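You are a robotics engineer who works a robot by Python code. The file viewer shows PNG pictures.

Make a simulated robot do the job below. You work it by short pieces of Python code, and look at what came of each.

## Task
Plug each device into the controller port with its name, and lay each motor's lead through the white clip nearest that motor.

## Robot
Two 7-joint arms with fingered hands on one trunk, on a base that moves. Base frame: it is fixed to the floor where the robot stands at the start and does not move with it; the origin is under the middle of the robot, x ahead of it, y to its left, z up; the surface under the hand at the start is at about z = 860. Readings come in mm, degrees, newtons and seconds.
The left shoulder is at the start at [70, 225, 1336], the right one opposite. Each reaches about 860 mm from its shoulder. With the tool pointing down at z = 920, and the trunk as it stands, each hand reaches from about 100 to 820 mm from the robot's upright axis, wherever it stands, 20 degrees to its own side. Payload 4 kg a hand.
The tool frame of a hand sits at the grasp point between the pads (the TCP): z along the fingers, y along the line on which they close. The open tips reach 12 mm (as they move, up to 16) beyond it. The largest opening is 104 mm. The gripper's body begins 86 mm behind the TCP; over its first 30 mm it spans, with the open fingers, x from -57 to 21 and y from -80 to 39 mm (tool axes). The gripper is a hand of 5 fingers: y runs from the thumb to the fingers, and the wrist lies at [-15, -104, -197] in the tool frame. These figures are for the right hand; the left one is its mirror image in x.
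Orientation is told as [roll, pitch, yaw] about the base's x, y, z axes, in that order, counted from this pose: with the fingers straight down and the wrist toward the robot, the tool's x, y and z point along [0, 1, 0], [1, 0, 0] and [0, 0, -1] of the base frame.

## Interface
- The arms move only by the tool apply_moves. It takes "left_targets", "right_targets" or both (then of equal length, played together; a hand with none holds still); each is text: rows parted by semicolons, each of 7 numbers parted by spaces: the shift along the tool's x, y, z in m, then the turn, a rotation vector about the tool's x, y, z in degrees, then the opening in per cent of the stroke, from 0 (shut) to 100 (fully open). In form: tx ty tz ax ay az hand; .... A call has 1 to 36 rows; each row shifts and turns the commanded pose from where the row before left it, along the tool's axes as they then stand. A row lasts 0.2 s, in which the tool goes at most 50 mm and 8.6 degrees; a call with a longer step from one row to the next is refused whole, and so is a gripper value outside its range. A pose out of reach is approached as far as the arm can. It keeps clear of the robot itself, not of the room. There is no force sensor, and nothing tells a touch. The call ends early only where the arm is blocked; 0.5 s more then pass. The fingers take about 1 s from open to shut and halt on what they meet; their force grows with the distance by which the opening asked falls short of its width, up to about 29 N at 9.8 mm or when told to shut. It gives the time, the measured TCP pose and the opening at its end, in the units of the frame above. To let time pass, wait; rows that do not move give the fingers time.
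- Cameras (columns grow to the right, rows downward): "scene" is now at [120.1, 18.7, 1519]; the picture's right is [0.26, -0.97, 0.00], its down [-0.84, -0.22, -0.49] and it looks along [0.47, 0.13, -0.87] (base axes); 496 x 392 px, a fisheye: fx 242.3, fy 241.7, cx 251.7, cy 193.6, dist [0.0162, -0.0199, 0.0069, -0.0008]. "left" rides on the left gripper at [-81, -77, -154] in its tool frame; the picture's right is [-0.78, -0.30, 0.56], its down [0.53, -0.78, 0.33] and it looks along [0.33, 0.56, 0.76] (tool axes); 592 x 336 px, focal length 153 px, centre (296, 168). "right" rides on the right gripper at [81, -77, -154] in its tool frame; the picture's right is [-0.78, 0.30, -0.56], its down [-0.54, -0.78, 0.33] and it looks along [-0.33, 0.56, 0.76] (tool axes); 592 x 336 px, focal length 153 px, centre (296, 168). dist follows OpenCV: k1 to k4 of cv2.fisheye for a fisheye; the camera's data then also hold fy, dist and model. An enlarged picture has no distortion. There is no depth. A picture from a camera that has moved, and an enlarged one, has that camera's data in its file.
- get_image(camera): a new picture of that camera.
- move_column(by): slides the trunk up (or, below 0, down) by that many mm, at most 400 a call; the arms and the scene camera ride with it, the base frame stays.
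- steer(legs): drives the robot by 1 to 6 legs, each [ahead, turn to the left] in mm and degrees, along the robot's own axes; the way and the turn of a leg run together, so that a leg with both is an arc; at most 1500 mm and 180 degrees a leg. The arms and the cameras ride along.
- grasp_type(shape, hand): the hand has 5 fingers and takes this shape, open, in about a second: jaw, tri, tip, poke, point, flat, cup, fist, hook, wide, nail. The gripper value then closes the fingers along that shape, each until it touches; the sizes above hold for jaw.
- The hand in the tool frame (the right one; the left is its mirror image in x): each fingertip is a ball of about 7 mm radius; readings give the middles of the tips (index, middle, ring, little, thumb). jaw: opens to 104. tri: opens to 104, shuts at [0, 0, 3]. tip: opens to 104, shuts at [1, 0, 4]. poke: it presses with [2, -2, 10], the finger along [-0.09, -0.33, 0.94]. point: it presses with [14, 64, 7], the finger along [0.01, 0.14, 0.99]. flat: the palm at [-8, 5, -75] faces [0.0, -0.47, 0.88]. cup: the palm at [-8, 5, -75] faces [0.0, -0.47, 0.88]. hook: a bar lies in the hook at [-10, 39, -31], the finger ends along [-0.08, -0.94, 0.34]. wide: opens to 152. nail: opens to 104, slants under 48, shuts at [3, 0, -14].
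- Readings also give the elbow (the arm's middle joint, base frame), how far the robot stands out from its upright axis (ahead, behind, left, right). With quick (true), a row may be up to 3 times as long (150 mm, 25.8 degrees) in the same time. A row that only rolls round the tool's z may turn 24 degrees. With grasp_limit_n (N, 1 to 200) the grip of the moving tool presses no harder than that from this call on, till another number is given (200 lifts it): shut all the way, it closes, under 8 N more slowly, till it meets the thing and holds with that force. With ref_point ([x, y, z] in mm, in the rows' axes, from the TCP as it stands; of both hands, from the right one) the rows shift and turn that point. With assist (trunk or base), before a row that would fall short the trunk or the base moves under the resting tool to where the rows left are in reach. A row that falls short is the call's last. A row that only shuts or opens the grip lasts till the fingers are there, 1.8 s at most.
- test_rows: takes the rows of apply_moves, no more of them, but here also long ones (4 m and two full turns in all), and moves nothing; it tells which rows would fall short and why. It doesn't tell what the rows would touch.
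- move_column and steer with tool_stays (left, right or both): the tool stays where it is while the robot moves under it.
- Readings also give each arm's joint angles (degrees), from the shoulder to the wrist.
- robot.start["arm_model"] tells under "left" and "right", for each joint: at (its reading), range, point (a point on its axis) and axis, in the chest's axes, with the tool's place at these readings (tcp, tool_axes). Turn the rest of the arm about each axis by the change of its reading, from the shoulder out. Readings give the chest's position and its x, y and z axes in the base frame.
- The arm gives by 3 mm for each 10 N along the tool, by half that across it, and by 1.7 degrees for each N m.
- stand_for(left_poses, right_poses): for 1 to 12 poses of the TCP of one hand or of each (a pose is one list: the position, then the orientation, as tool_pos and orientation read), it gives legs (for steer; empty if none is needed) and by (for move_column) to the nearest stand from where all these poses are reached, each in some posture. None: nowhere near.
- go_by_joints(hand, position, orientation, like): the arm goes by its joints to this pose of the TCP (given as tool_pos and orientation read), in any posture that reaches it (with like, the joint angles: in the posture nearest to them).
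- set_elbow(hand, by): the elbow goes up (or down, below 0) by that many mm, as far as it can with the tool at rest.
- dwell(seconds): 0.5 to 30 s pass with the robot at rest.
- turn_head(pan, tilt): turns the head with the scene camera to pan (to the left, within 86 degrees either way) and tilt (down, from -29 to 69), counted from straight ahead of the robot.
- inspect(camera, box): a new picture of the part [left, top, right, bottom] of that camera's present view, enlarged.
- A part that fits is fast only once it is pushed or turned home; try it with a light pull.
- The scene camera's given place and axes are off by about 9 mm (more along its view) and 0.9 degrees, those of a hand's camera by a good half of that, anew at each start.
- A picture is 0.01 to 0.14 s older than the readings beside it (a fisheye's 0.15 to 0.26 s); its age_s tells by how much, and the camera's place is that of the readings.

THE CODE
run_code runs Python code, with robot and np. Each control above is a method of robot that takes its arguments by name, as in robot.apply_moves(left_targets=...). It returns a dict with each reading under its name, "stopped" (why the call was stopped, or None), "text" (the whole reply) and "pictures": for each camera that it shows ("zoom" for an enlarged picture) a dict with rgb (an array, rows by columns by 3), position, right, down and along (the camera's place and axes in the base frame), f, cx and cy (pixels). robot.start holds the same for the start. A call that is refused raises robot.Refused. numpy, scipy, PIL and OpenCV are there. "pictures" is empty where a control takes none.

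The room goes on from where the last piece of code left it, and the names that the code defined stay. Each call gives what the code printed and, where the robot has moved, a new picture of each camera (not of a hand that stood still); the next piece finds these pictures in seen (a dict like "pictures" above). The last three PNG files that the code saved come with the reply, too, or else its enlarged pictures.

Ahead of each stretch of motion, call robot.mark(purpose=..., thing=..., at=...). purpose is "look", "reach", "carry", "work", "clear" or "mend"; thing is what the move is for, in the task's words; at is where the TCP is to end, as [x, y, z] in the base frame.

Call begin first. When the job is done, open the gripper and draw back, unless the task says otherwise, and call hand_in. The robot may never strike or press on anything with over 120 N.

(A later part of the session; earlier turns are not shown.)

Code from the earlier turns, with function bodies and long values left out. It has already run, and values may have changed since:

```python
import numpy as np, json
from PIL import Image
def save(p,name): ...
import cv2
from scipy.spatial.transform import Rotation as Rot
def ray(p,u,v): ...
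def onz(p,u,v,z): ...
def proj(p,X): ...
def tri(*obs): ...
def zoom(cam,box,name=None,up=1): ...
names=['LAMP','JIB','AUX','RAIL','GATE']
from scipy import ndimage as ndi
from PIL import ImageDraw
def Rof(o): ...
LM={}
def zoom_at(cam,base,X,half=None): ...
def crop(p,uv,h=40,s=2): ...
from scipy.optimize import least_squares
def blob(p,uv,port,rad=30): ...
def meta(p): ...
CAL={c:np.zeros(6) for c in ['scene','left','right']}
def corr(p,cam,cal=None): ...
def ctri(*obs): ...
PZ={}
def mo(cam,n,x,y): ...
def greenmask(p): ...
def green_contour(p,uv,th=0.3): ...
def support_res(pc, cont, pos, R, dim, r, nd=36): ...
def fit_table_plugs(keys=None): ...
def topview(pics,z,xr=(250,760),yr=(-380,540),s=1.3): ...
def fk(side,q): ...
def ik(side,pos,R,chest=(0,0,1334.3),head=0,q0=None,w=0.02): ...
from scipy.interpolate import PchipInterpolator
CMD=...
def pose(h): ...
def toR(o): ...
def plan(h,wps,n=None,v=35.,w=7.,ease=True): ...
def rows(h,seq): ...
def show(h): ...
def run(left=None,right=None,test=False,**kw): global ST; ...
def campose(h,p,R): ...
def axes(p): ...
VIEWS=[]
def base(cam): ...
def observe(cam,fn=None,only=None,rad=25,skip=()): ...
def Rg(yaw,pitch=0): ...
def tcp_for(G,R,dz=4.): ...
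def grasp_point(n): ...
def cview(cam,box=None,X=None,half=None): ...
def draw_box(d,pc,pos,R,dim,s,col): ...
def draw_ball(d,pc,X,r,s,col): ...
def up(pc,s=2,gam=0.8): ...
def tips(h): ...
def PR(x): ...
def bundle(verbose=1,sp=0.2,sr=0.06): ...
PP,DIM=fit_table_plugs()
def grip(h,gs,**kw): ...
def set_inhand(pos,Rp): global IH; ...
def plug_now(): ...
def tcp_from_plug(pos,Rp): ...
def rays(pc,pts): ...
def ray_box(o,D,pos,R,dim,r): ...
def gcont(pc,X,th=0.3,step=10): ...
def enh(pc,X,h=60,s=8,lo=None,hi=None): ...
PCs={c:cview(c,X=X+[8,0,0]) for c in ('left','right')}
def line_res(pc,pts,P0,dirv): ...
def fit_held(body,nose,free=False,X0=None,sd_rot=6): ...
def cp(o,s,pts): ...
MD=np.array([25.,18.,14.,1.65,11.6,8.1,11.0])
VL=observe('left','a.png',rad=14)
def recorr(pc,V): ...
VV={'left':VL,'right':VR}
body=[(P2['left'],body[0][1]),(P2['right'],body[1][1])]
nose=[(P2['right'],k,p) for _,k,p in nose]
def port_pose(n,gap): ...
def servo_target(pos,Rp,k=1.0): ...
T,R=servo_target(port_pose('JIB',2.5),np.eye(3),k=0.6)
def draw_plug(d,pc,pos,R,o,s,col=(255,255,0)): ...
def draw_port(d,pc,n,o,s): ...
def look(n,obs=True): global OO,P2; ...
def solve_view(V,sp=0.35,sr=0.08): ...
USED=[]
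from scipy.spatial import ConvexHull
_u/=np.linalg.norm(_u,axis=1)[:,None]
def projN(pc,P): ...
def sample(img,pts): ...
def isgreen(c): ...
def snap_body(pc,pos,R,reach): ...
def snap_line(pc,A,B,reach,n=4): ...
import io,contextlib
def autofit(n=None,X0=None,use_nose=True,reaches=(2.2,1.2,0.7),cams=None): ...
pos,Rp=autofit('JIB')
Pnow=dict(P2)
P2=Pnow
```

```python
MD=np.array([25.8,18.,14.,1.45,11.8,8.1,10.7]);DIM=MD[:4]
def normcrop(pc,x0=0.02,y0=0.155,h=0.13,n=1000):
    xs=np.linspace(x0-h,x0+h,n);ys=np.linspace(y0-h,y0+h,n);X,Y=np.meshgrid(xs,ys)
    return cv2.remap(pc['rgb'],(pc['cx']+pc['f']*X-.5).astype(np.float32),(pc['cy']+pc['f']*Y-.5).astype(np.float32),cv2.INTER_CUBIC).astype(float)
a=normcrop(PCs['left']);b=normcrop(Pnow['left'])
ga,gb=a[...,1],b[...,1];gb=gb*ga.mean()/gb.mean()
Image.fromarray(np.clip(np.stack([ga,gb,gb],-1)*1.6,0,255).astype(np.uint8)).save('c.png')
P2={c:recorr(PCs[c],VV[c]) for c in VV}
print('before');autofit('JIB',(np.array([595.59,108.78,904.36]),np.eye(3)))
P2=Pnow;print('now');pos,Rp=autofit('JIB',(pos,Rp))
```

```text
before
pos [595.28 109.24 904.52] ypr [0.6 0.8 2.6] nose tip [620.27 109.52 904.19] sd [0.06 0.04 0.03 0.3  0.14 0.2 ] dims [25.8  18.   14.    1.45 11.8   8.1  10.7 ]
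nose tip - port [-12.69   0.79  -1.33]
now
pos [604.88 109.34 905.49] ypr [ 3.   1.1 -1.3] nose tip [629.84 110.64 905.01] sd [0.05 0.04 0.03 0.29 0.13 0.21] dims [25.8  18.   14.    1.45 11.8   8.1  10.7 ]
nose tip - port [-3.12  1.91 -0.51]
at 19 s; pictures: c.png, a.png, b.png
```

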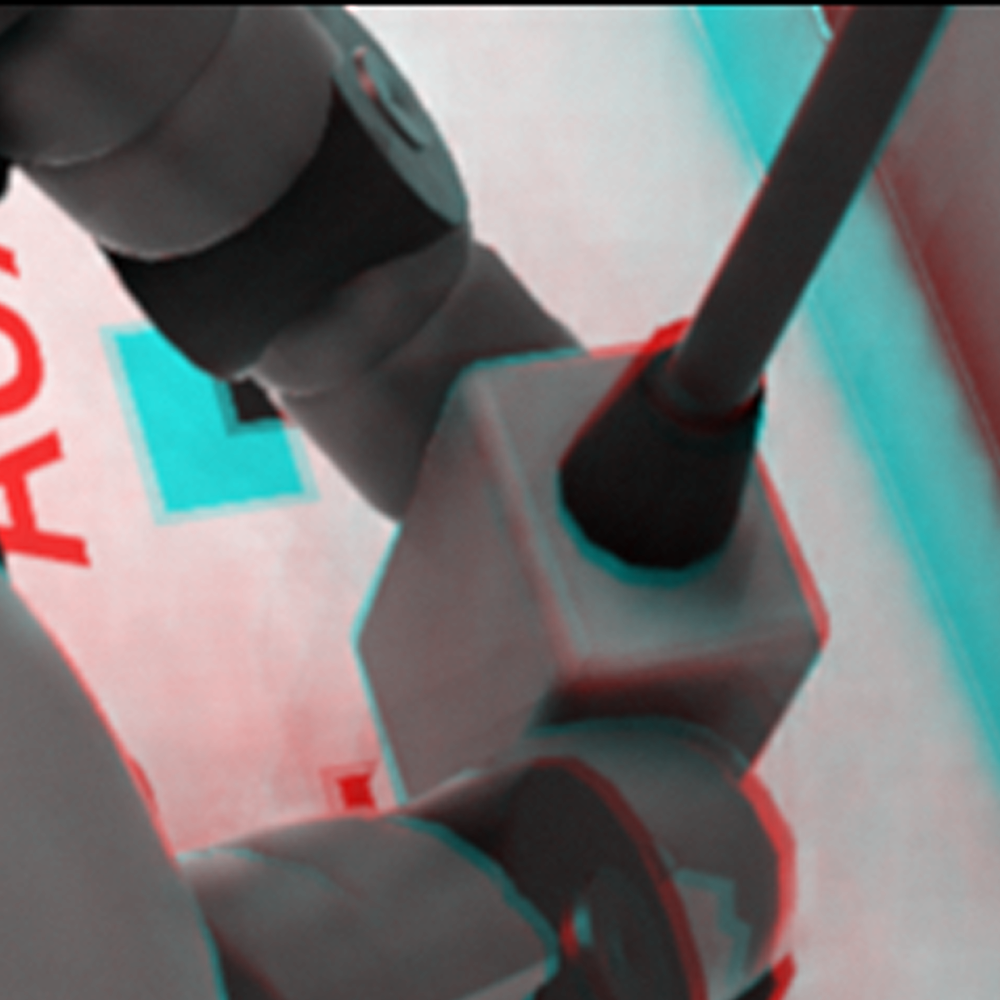

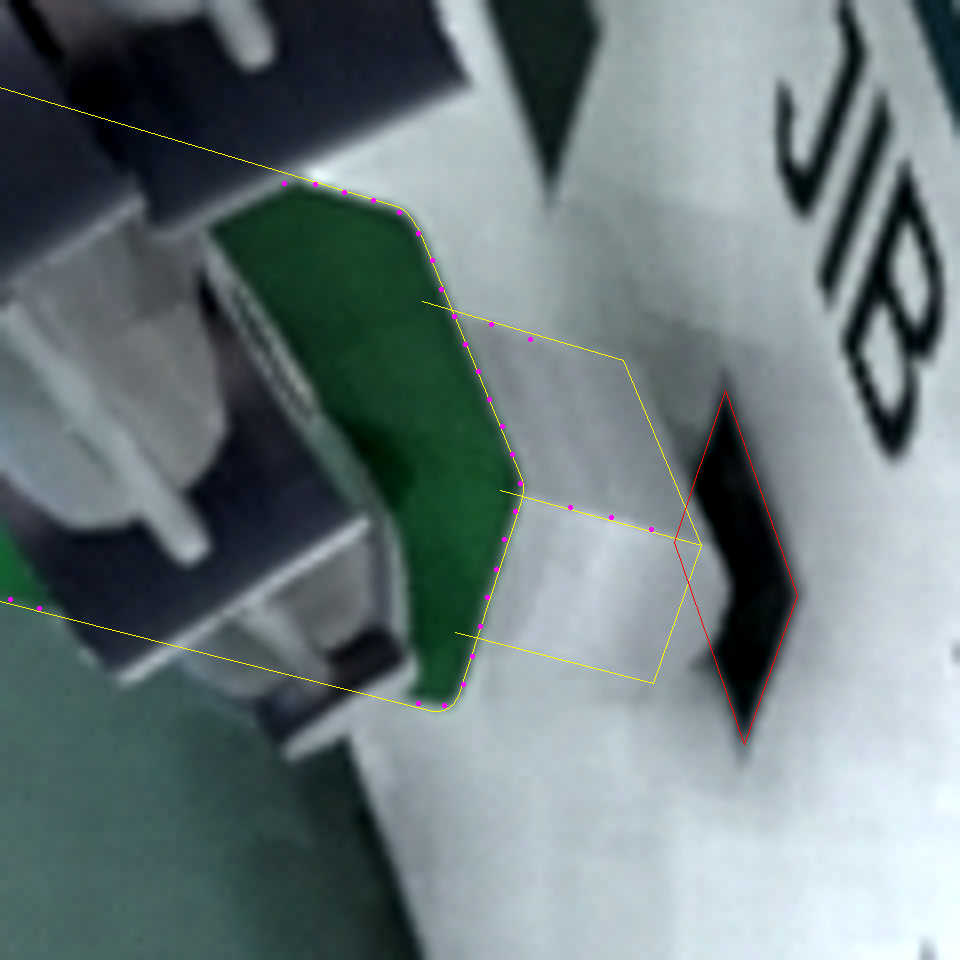

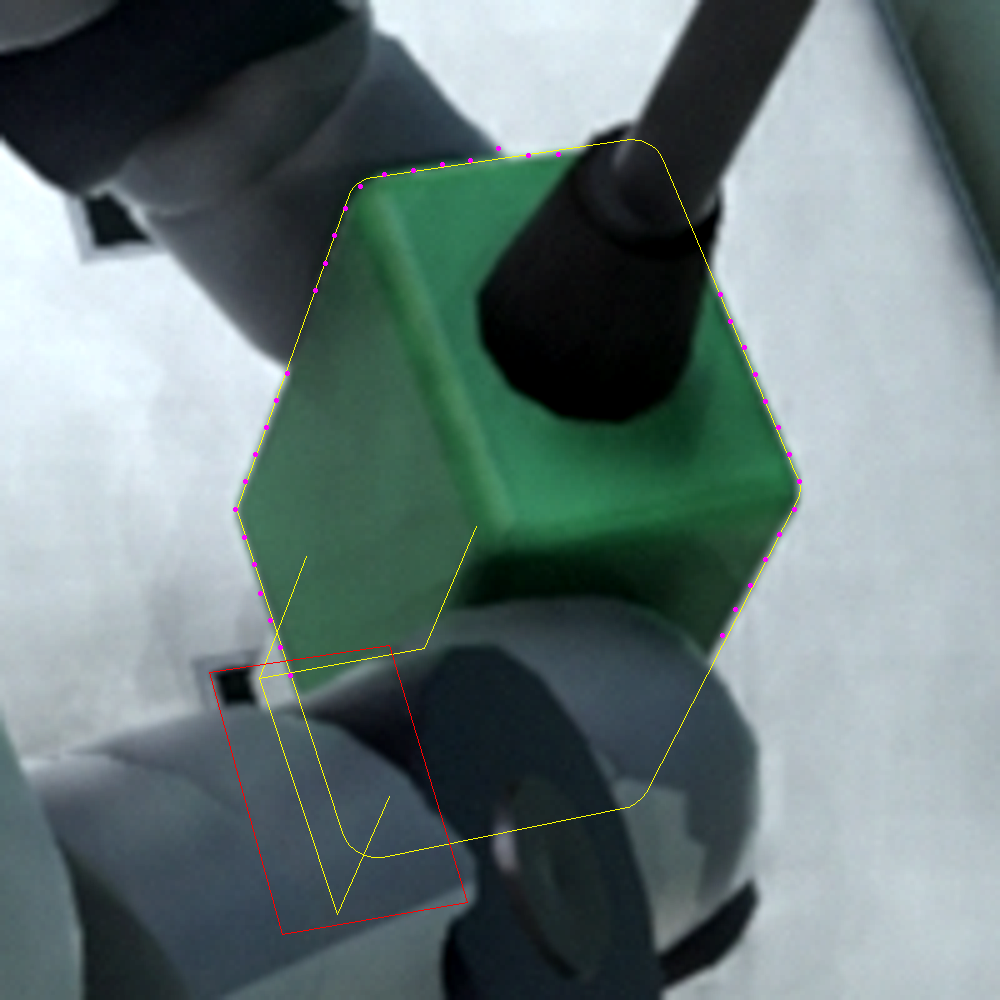

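```python
def set_inhand(pos,Rp):
    global IH
    p,R,_=CMD['left'];IH=(R.T@(pos-p),R.T@Rp)
def plug_now():
    p,R,_=CMD['left'];return p+R@IH[0],R@IH[1]
set_inhand(np.array([605.0,109.25,905.4]),Rot.from_euler('ZYX',[3.4,0.4,-1.1],degrees=True).as_matrix())
def ins_rows(n,gaps,g=0,dy=0,dz=0):
    return [(*tcp_from_plug(port_pose(n,x)+[0,dy,dz],np.eye(3)),g) for x in gaps]
run(ins_rows('JIB',[2.5,1.5,0,-2,-4,-5]))
look('JIB');pos,Rp=autofit('JIB',use_nose=False)
```

```text
t 20.8 stopped None chest [-0.2, -0.5, 1335.9]
left pos [608.8 107.4 911.6] ori [40.0, -1.1, -94.1] open 11.5 err [-0.8 -1.7  0.3] [-0.21  0.06 -0.13] q [33.4, 32.2, -49.1, 83.0, 70.7, -37.6, -86.2] tips [-0.6, 13.6, 4.3] [-1.6, -14.4, 1.8]
right 8 ['AUX', 'RAIL', 'GATE', 'l1', 'l2', 'j1', 'cr1']
  d [-0.14 -0.02  0.18 -0.02 -0.03 -0.02] max res 0.5
left 8 ['LAMP', 'GATE', 'g2', 'g3']
  d [ 0.16  0.49 -0.79 -0.11  0.02 -0.  ] max res 0.6
plug [612.96 108.73 905.52] nose [5. 0. 0.] [0. 0. 0.]
pos [610.55 108.43 905.95] ypr [ 1.1  1.7 -1.1] nose tip [635.54 108.92 905.23] sd [0.05 0.04 0.03 0.3  0.14 0.26] dims [25.8  18.   14.    1.45 11.8   8.1  10.7 ]
nose tip - port [ 2.57  0.19 -0.29]
at 21 s; pictures: scene, left, a.png, b.png
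```

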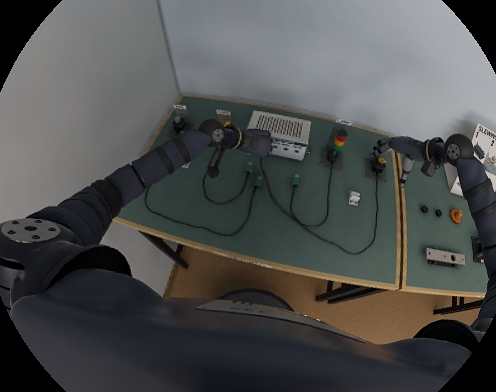

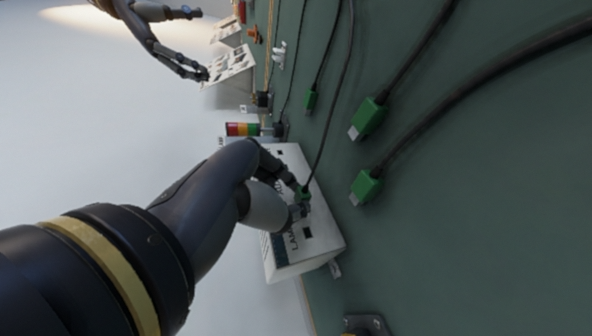

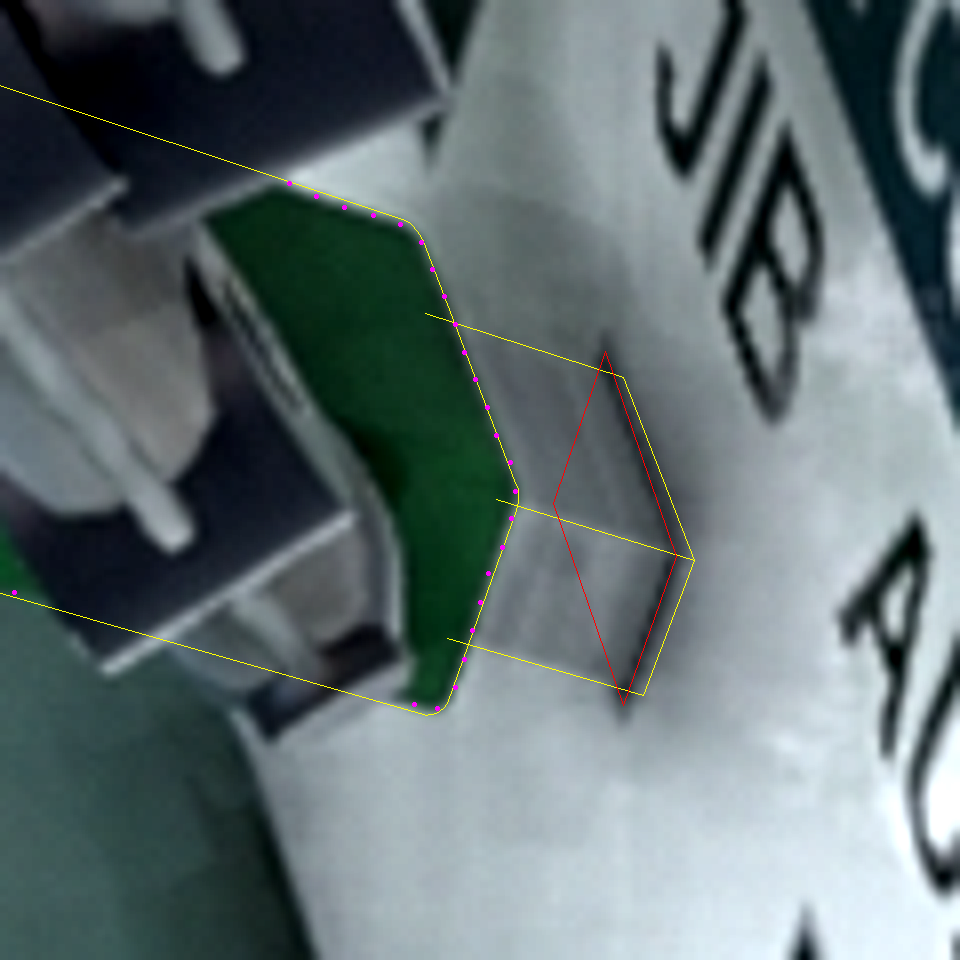

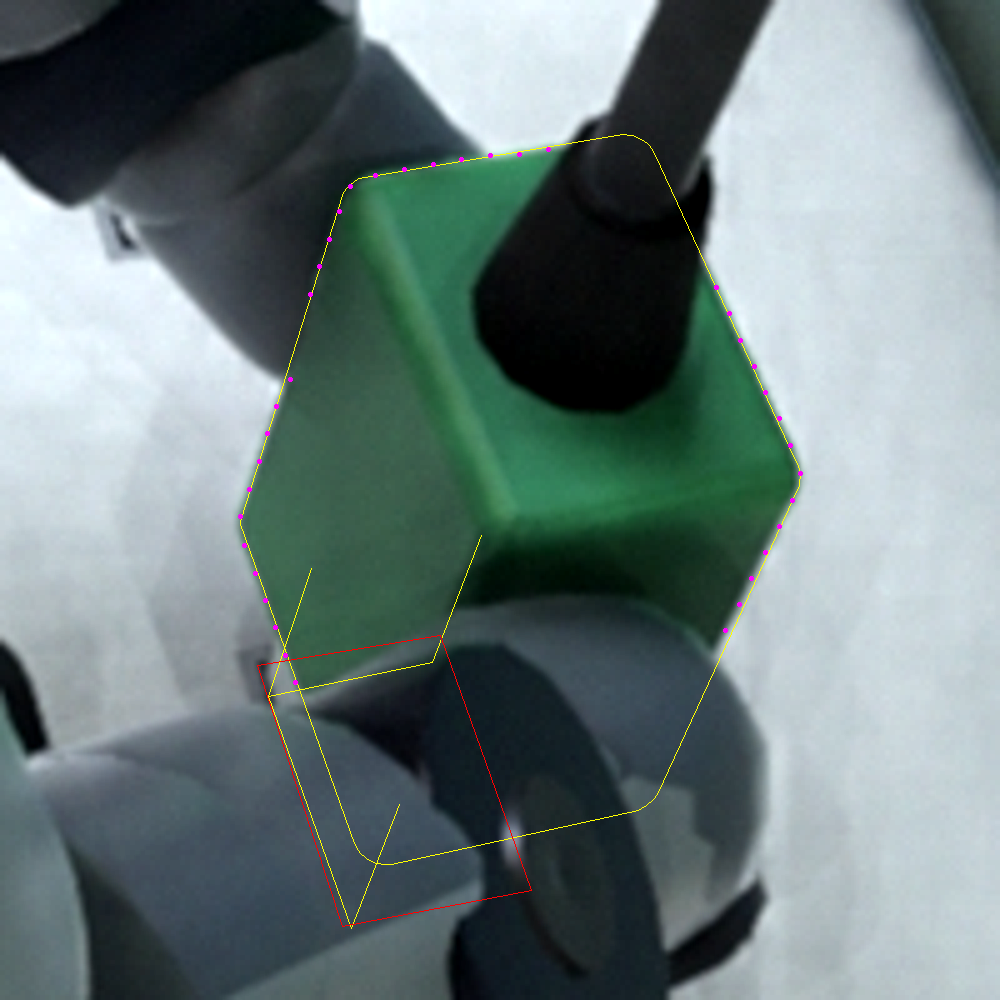

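```python
run(ins_rows('JIB',[-7,-9,-11,-13,-14.5,-15.5],dz=-0.2))
look('JIB');pos,Rp=autofit('JIB',(np.array([619.,108.7,905.6]),np.eye(3)),use_nose=False,reaches=(3.5,2,1.2,0.7))
```

```text
t 22.2 stopped None chest [-3.5, 0.3, 1334.3]
left pos [614.7 108.2 912. ] ori [40.0, -1.0, -94.1] open 11.8 err [-5.4 -0.9  0.9] [-0.11  0.06 -0.13] q [34.4, 31.3, -49.2, 80.8, 72.2, -38.1, -87.9] tips [-0.6, 13.6, 4.3] [-1.6, -14.4, 1.8]
right 8 ['GATE', 'l1', 'l2', 'j1']
  d [ 0.3  -0.24  0.57  0.03  0.36  0.1 ] max res 0.8
left 8 ['LAMP', 'GATE', 'g3']
  d [-0.35  0.27 -1.38 -0.07 -0.09  0.02] max res 0.5
plug [623.46 108.73 905.32] nose [15.5  0.  -0.2] [0. 0. 0.]
pos [615.32 108.5  905.65] ypr [ 1.5  0.5 -0.8] nose tip [640.31 109.15 905.42] sd [0.05 0.05 0.04 0.32 0.18 0.29] dims [25.8  18.   14.    1.45 11.8   8.1  10.7 ]
nose tip - port [ 7.35  0.42 -0.1 ]
at 22 s; pictures: scene, left, a.png, b.png
```

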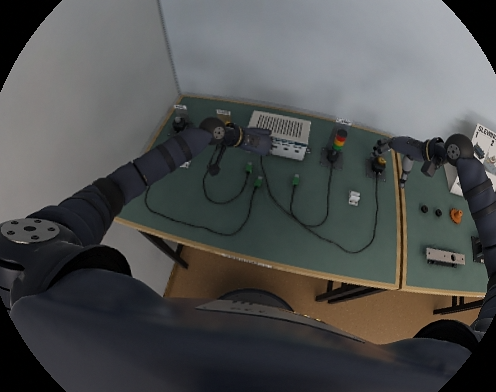

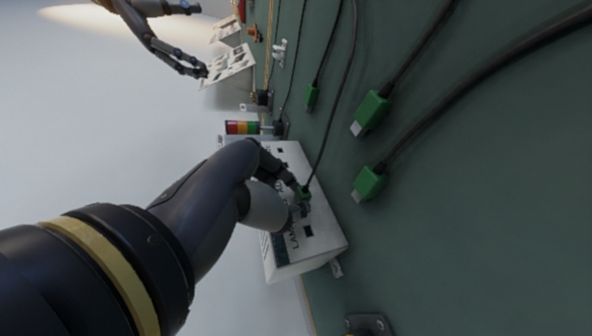

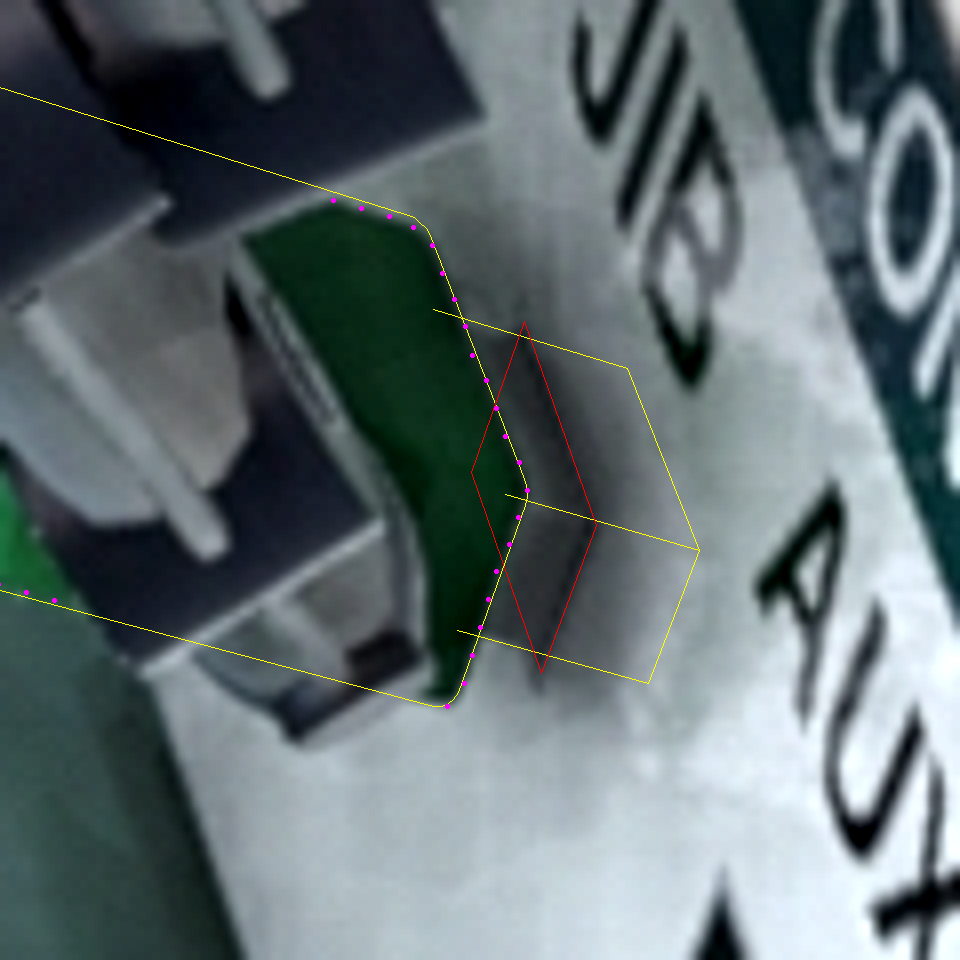

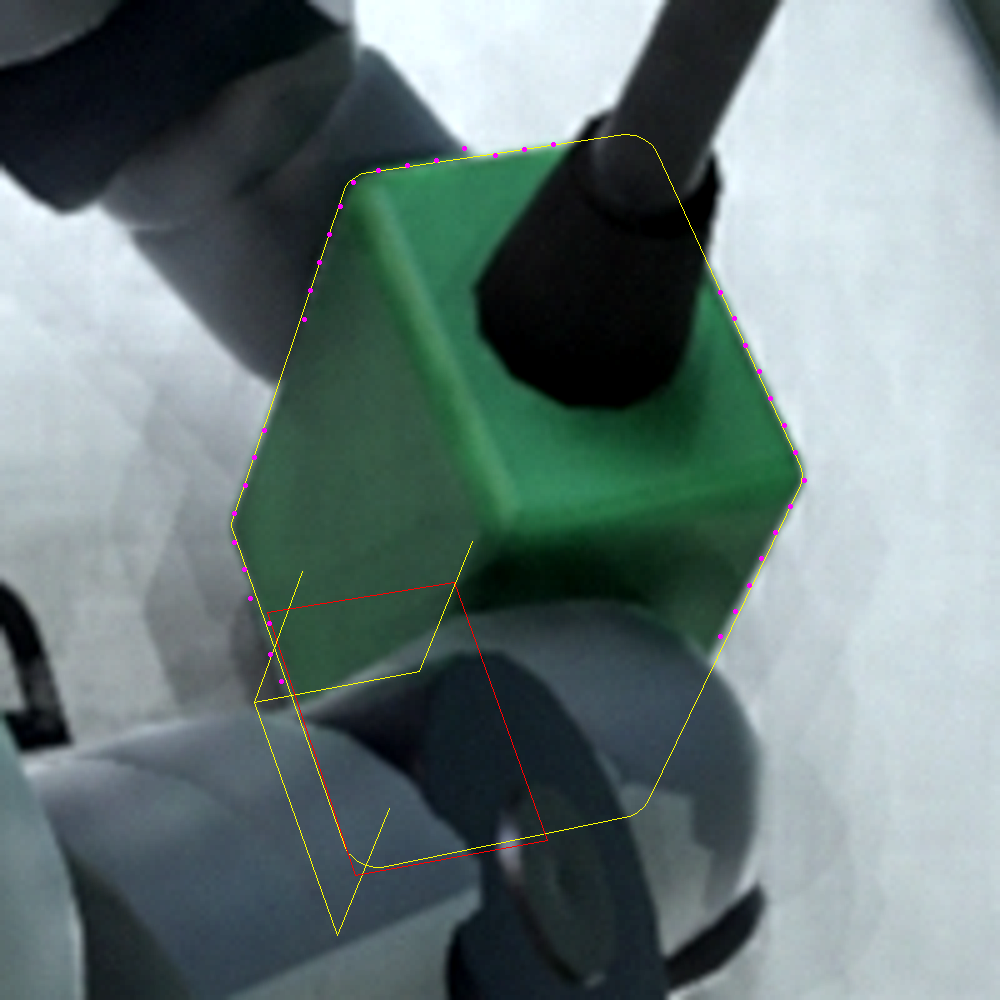

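```python
run(ins_rows('JIB',[-17,-18.5,-20,-21.5],dz=-0.4))
look('JIB');pos,Rp=autofit('JIB',(np.array([618.5,108.7,905.6]),np.eye(3)),use_nose=False,reaches=(3.5,2,1.2,0.7))
```

```text
t 23.2 stopped None chest [-2.4, 0.7, 1335.3]
left pos [617.5 108.9 910.7] ori [39.8, -1.0, -94.3] open 11.8 err [-8.6 -0.2 -0.2] [-0.1   0.26 -0.33] q [35.1, 30.6, -49.1, 79.2, 73.2, -38.4, -89.1] tips [-0.6, 13.6, 4.3] [-1.6, -14.4, 1.8]
right 8 ['AUX', 'RAIL', 'GATE', 'l1', 'l2', 'j1', 'cr1']
  d [ 0.15 -0.14  1.44 -0.03  0.11  0.07] max res 0.6
left 8 ['LAMP', 'GATE', 'g2', 'g3']
  d [-0.56 -0.59 -1.7  -0.   -0.16 -0.05] max res 0.8
plug [629.46 108.73 905.12] nose [21.5  0.  -0.4] [0. 0. 0.]
pos [620.24 108.68 905.48] ypr [ 0.8  0.9 -1.3] nose tip [645.23 109.01 905.08] sd [0.05 0.05 0.03 0.3  0.15 0.27] dims [25.8  18.   14.    1.45 11.8   8.1  10.7 ]
nose tip - port [12.27  0.28 -0.43]
at 23 s; pictures: scene, left, a.png, b.png
```

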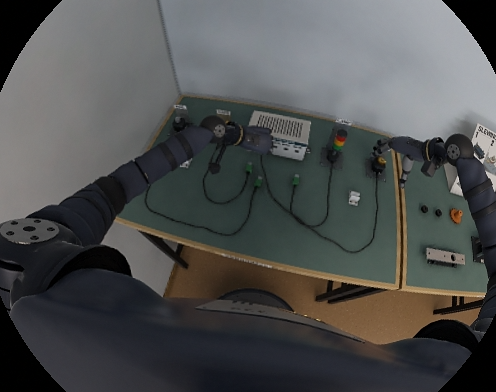

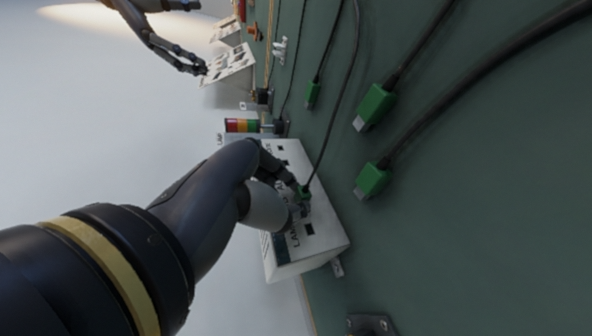

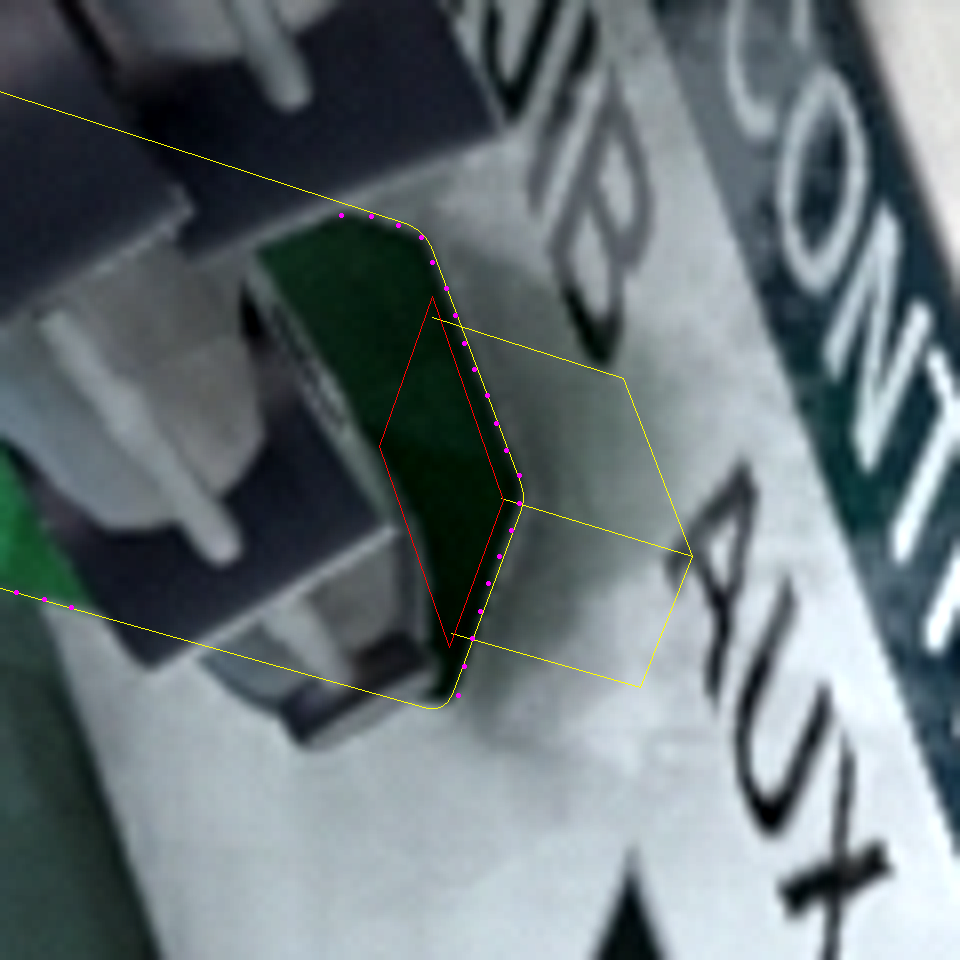

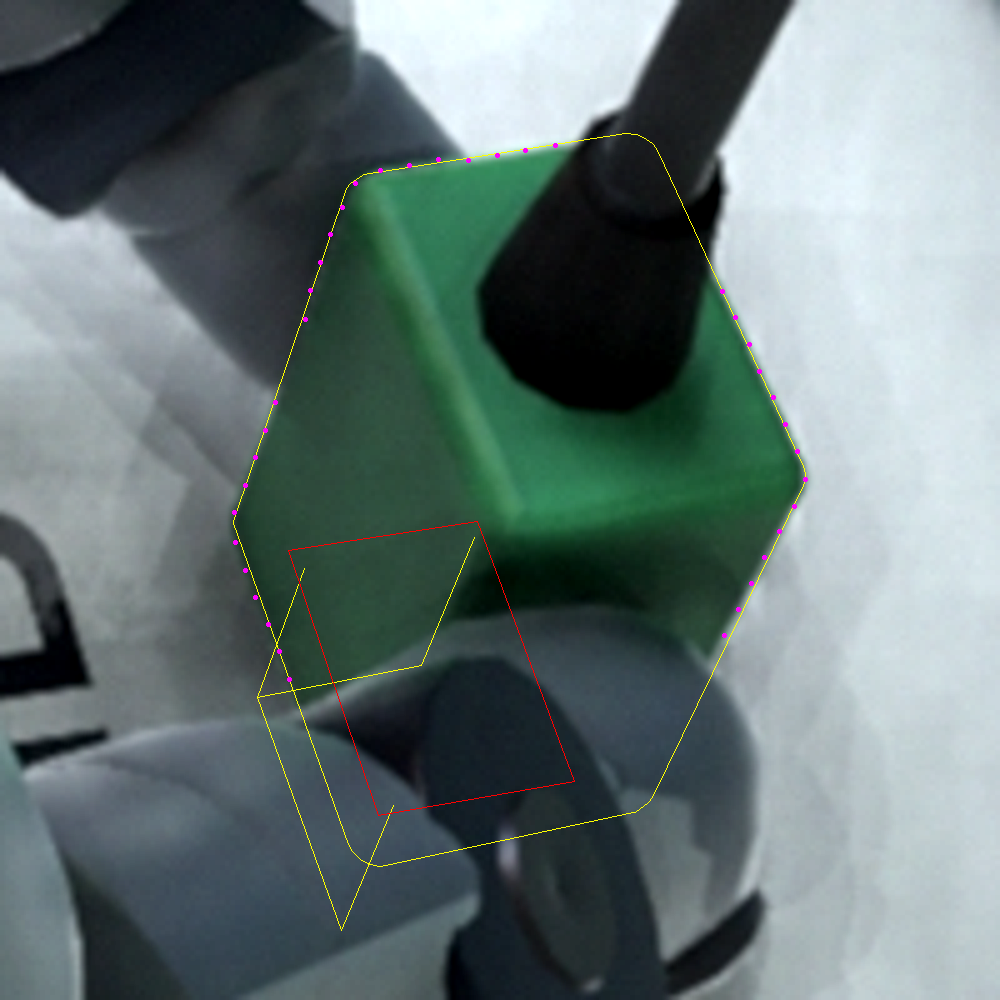

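```python
run(ins_rows('JIB',[-18,-14.5,-12,-10.5],dz=-0.2))
look('JIB');pos,Rp=autofit('JIB',(np.array([619.5,108.7,905.6]),np.eye(3)),use_nose=False,reaches=(3,2,1.2,0.7))
```

```text
t 24.4 stopped None chest [1.5, -0.5, 1336.0]
left pos [616.8 109.2 910.6] ori [40.2, -1.1, -94.0] open 12.2 err [ 1.7  0.1 -0.5] [-0.22 -0.14 -0.03] q [34.1, 31.4, -49.0, 81.0, 72.0, -37.6, -87.9] tips [-0.6, 13.6, 4.3] [-0.6, -14.4, 2.4]
right 8 ['AUX', 'RAIL', 'GATE', 'l1', 'l2', 'j1', 'cr1']
  d [ 0.46  0.2   0.65 -0.06  0.23  0.  ] max res 1.3
left 8 ['LAMP', 'GATE', 'g2', 'g3']
  d [-0.22 -0.95 -0.25  0.04 -0.02  0.04] max res 0.8
plug [618.46 108.73 905.32] nose [10.5  0.  -0.2] [0. 0. 0.]
pos [620.18 108.94 905.52] ypr [-0.2  0.7  0.1] nose tip [645.17 108.83 905.21] sd [0.05 0.05 0.03 0.34 0.16 0.31] dims [25.8  18.   14.    1.45 11.8   8.1  10.7 ]
nose tip - port [12.21  0.1  -0.31]
at 24 s; pictures: scene, a.png, b.png
```

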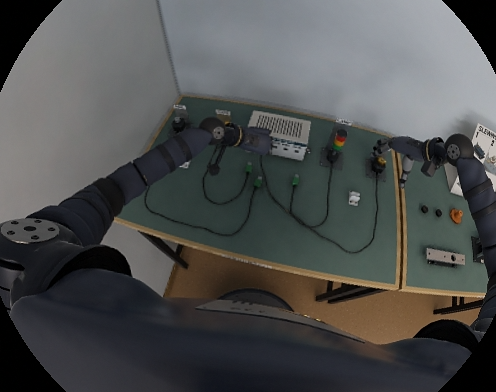

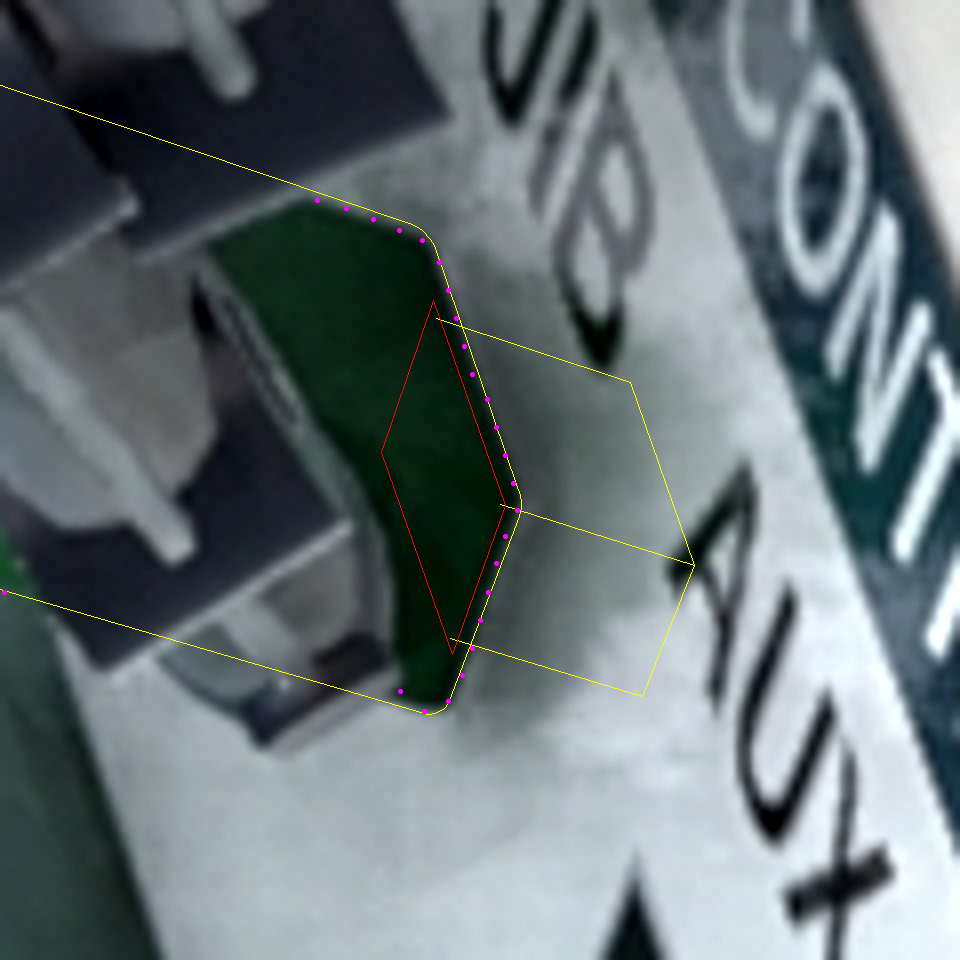

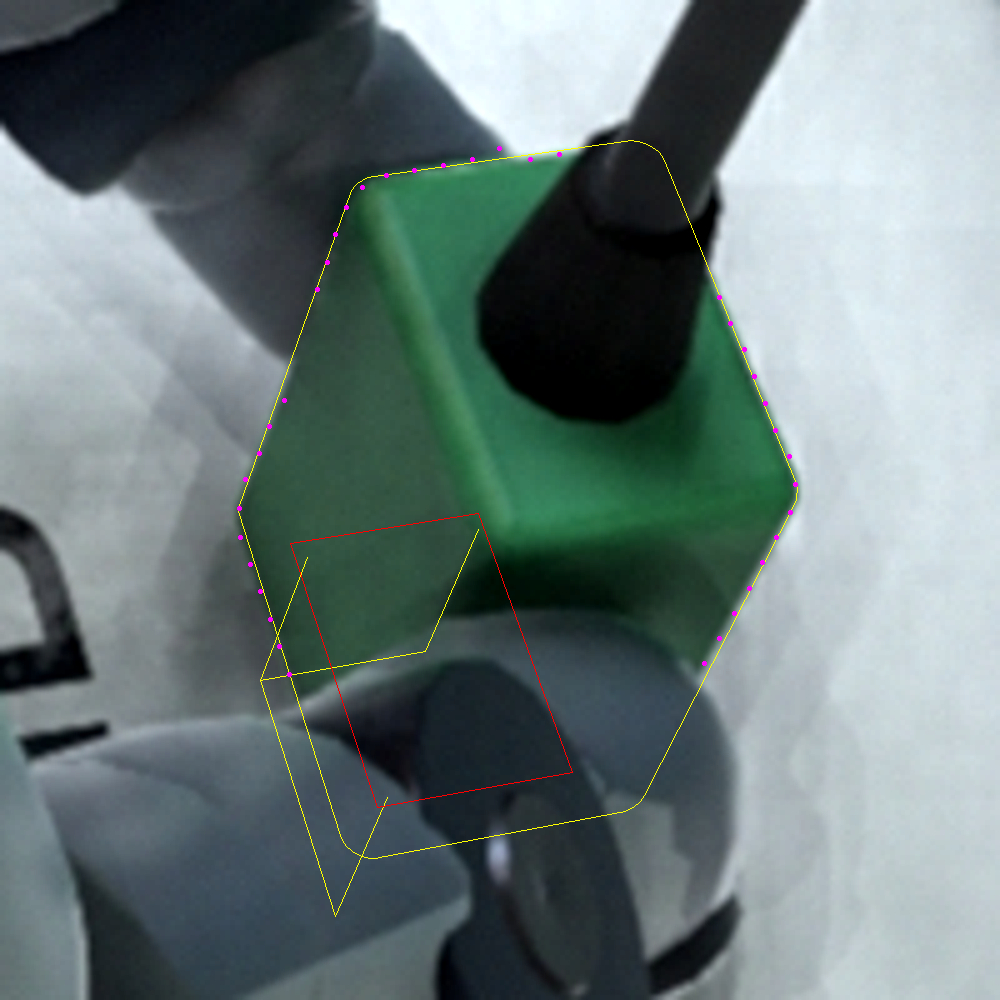

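```python
USED=['JIB']
def darkmap(pc,wpx):
    a=pc['rgb'].astype(np.float32)
    g=np.log(a[...,1]+8)
    k=int(wpx*2.5)|1
    bg=cv2.morphologyEx(g,cv2.MORPH_CLOSE,cv2.getStructuringElement(cv2.MORPH_ELLIPSE,(k,k)))
    return bg-g
def lead_mask(pc):
    a=cv2.GaussianBlur(pc['rgb'].astype(np.float32),(0,0),0.8)
    return ((a[...,1]-a[...,0])/(a[...,1]+10)<0.075)&(a[...,1]<75)
V1=cview('left',box=[250,0,480,230]);V2=cview('right',box=[130,10,270,110]);V3=cview('scene',box=[225,135,315,225])
for v,fn in ((V1,'a.png'),(V2,'b.png'),(V3,'c.png')): up(v)[0].save(fn)
```

```text
at 24 s; pictures: a.png, b.png, c.png
```

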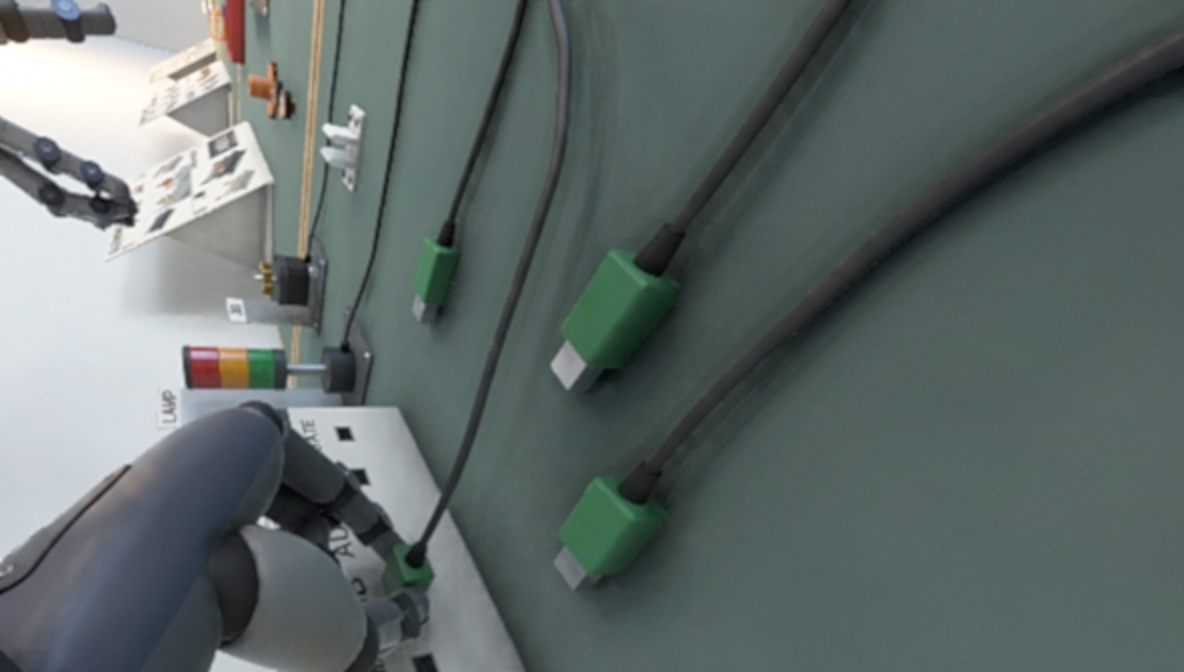

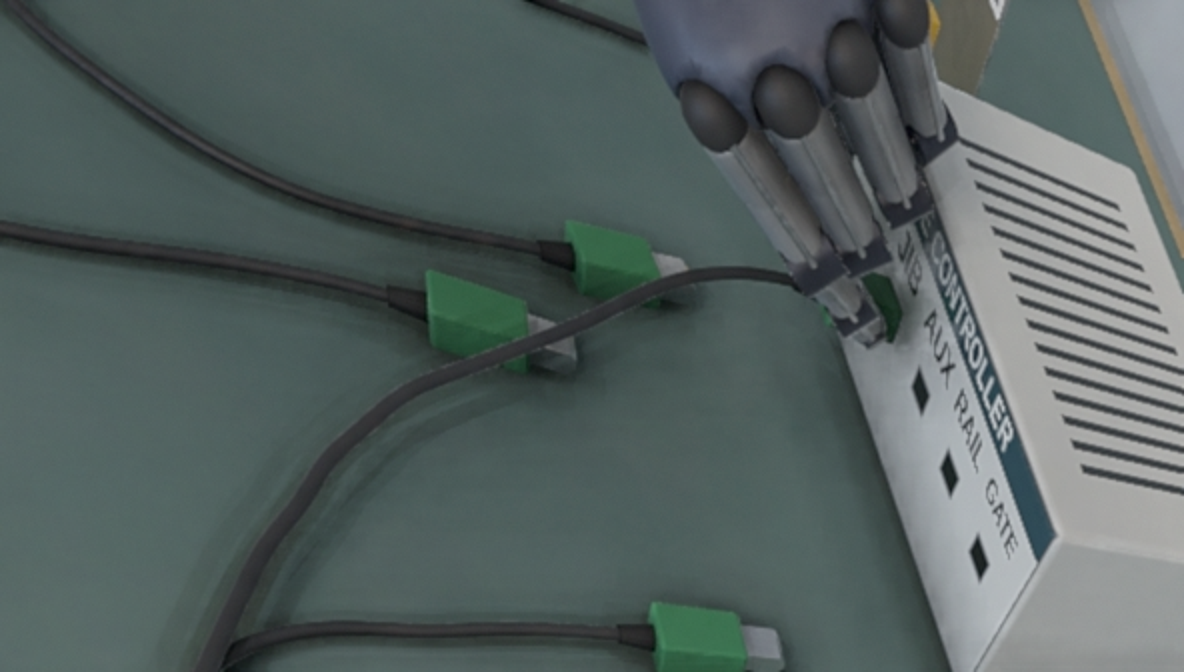

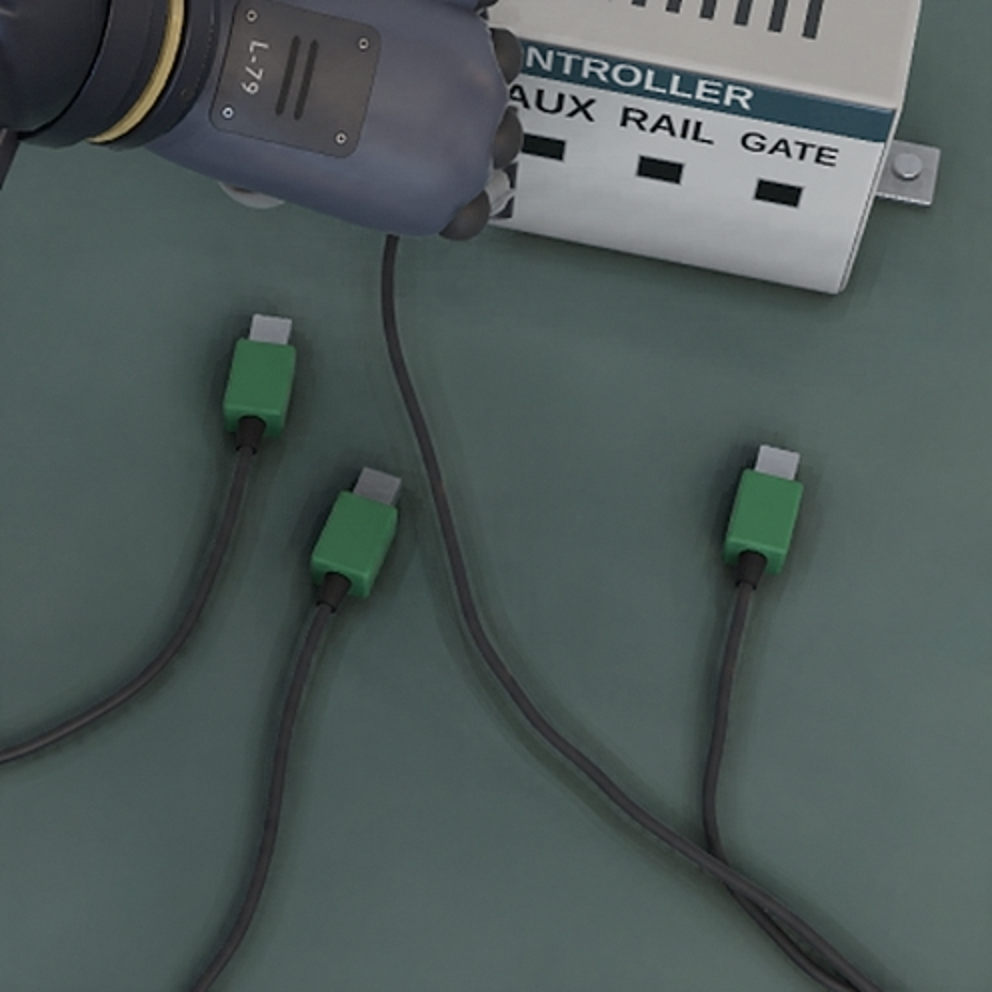

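```python
def dense(pts,n=300):
    pts=np.array(pts,float);c=np.concatenate([[0],np.cumsum(np.linalg.norm(np.diff(pts,axis=0),axis=1))])
    return PchipInterpolator(c,pts)(np.linspace(0,c[-1],n))
def lead3d(pa,A,pb,B,s=2,zr=(858,960)):
    out=[];Bd=dense(np.array(B)/s);Db=rays(pb,Bd)
    for q in np.array(A)/s:
        o,d=ray(pa,*q);zs=np.arange(zr[0],zr[1],0.25);P=o+d*((zs-o[2])/d[2])[:,None];uv=projN(pb,P)
        dist=np.linalg.norm(uv[:,None]-Bd[None],axis=2).min(1);i=dist.argmin();out.append([*P[i],dist[i]])
    return np.array(out)
A=[(392,240),(388,310),(402,380),(430,460),(450,540),(470,615),(500,675),(545,730),(620,800),(710,865)]
print(lead3d(V3,A,V2,[(795,280),(730,273),(670,283),(600,314),(520,346),(430,381),(380,412),(325,462),(270,540),(215,655)]).round(1))
print(lead3d(V3,A,V1,[(425,540),(455,475),(485,385),(515,290),(545,200),(560,130),(564,60),(556,0)]).round(1))
```

```text
[[586.7 109.  906.2   0.4]
 [564.4 104.8 902.2   0.4]
 [544.7  95.8 897.2   0.2]
 [523.4  82.4 891.5   0.3]
 [502.5  71.4 885.    0.3]
 [482.9  60.9 879.5   0.4]
 [468.3  48.8 875.5   0.1]
 [455.4  33.1 873.5   0.5]
 [440.5   8.7 871.    0.5]
 [427.6 -18.9 870.2   0.2]]
[[588.6 109.4 903.8   0.3]
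 [565.7 105.1 900.5   0.2]
 [545.9  96.  895.5   0.3]
 [525.5  82.7 888.2   0.2]
 [503.8  71.6 882.8   0.2]
 [483.9  61.  877.8   0. ]
 [468.5  48.8 875.    0.2]
 [456.3  33.1 871.8   0.1]
 [445.5   8.4 861.    5.4]
 [433.5 -19.7 858.   29.2]]
at 24 s; pictures: none, as the robot has not moved
```

```python
PP['RAIL']=np.array([504.4,100.0,867.7,-7.0,0,0]);PP['GATE']=np.array([551.2,140.6,867.7,4.8,0,0])
robot.mark(purpose='clear',thing='JIB plug',at=[598,109,935])
p,R,_=CMD['left']
run([(p+[1.5,0,0],R,14),(p+[1.5,0,0],R,26),(p+[1.5,0,0],R,27)])
G=grasp_point('RAIL');R=Rg(PP['RAIL'][3])
robot.mark(purpose='reach',thing='RAIL plug',at=[round(float(x)) for x in tcp_for(G,R)])
run(plan('left',[(p+[-14,0,22],None,27),(tcp_for([545,107,932],R),R,27),(tcp_for(G+[-8,4,34],R),R,27),(tcp_for(G+[-6,2,11],R),R,26),(tcp_for(G,R),R,26)],v=16))
for cam,fn in (('left','a.png'),('right','b.png')):
    pc=cview(cam,X=G);im,d=up(pc)
    for t in tips('left'): draw_ball(d,pc,t,7,2,(255,0,0))
    draw_plug(d,pc,*PR(PP['RAIL']),np.zeros(2),2)
    im.save(fn)
up(cview('scene',X=LM['JIB']-[30,0,0]))[0].save('c.png')
```

```text
t 26.0 stopped None chest [1.1, -0.4, 1336.0]
left pos [617.2 109.5 911.3] ori [40.3, -1.0, -94.0] open 30.9 err [0.6 0.4 0.2] [-0.13 -0.24 -0.02] q [34.3, 31.3, -49.0, 80.6, 72.2, -37.7, -88.3] tips [0.1, 20.6, 3.5] [0.1, -21.2, 3.9]
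t 29.6 stopped None chest [1.6, -0.5, 1336.0]
left pos [500.9 100.  872. ] ori [40.0, -0.1, -97.0] open 27.3 err [ 1.  -0.6 -0.1] [-0.1   0.01 -0.  ] q [20.4, 39.7, -52.1, 98.8, 58.7, -31.1, -77.3] tips [0.1, 20.6, 3.5] [-0.6, -22.3, 3.4]
at 30 s; pictures: scene, left, a.png, b.png, c.png
```

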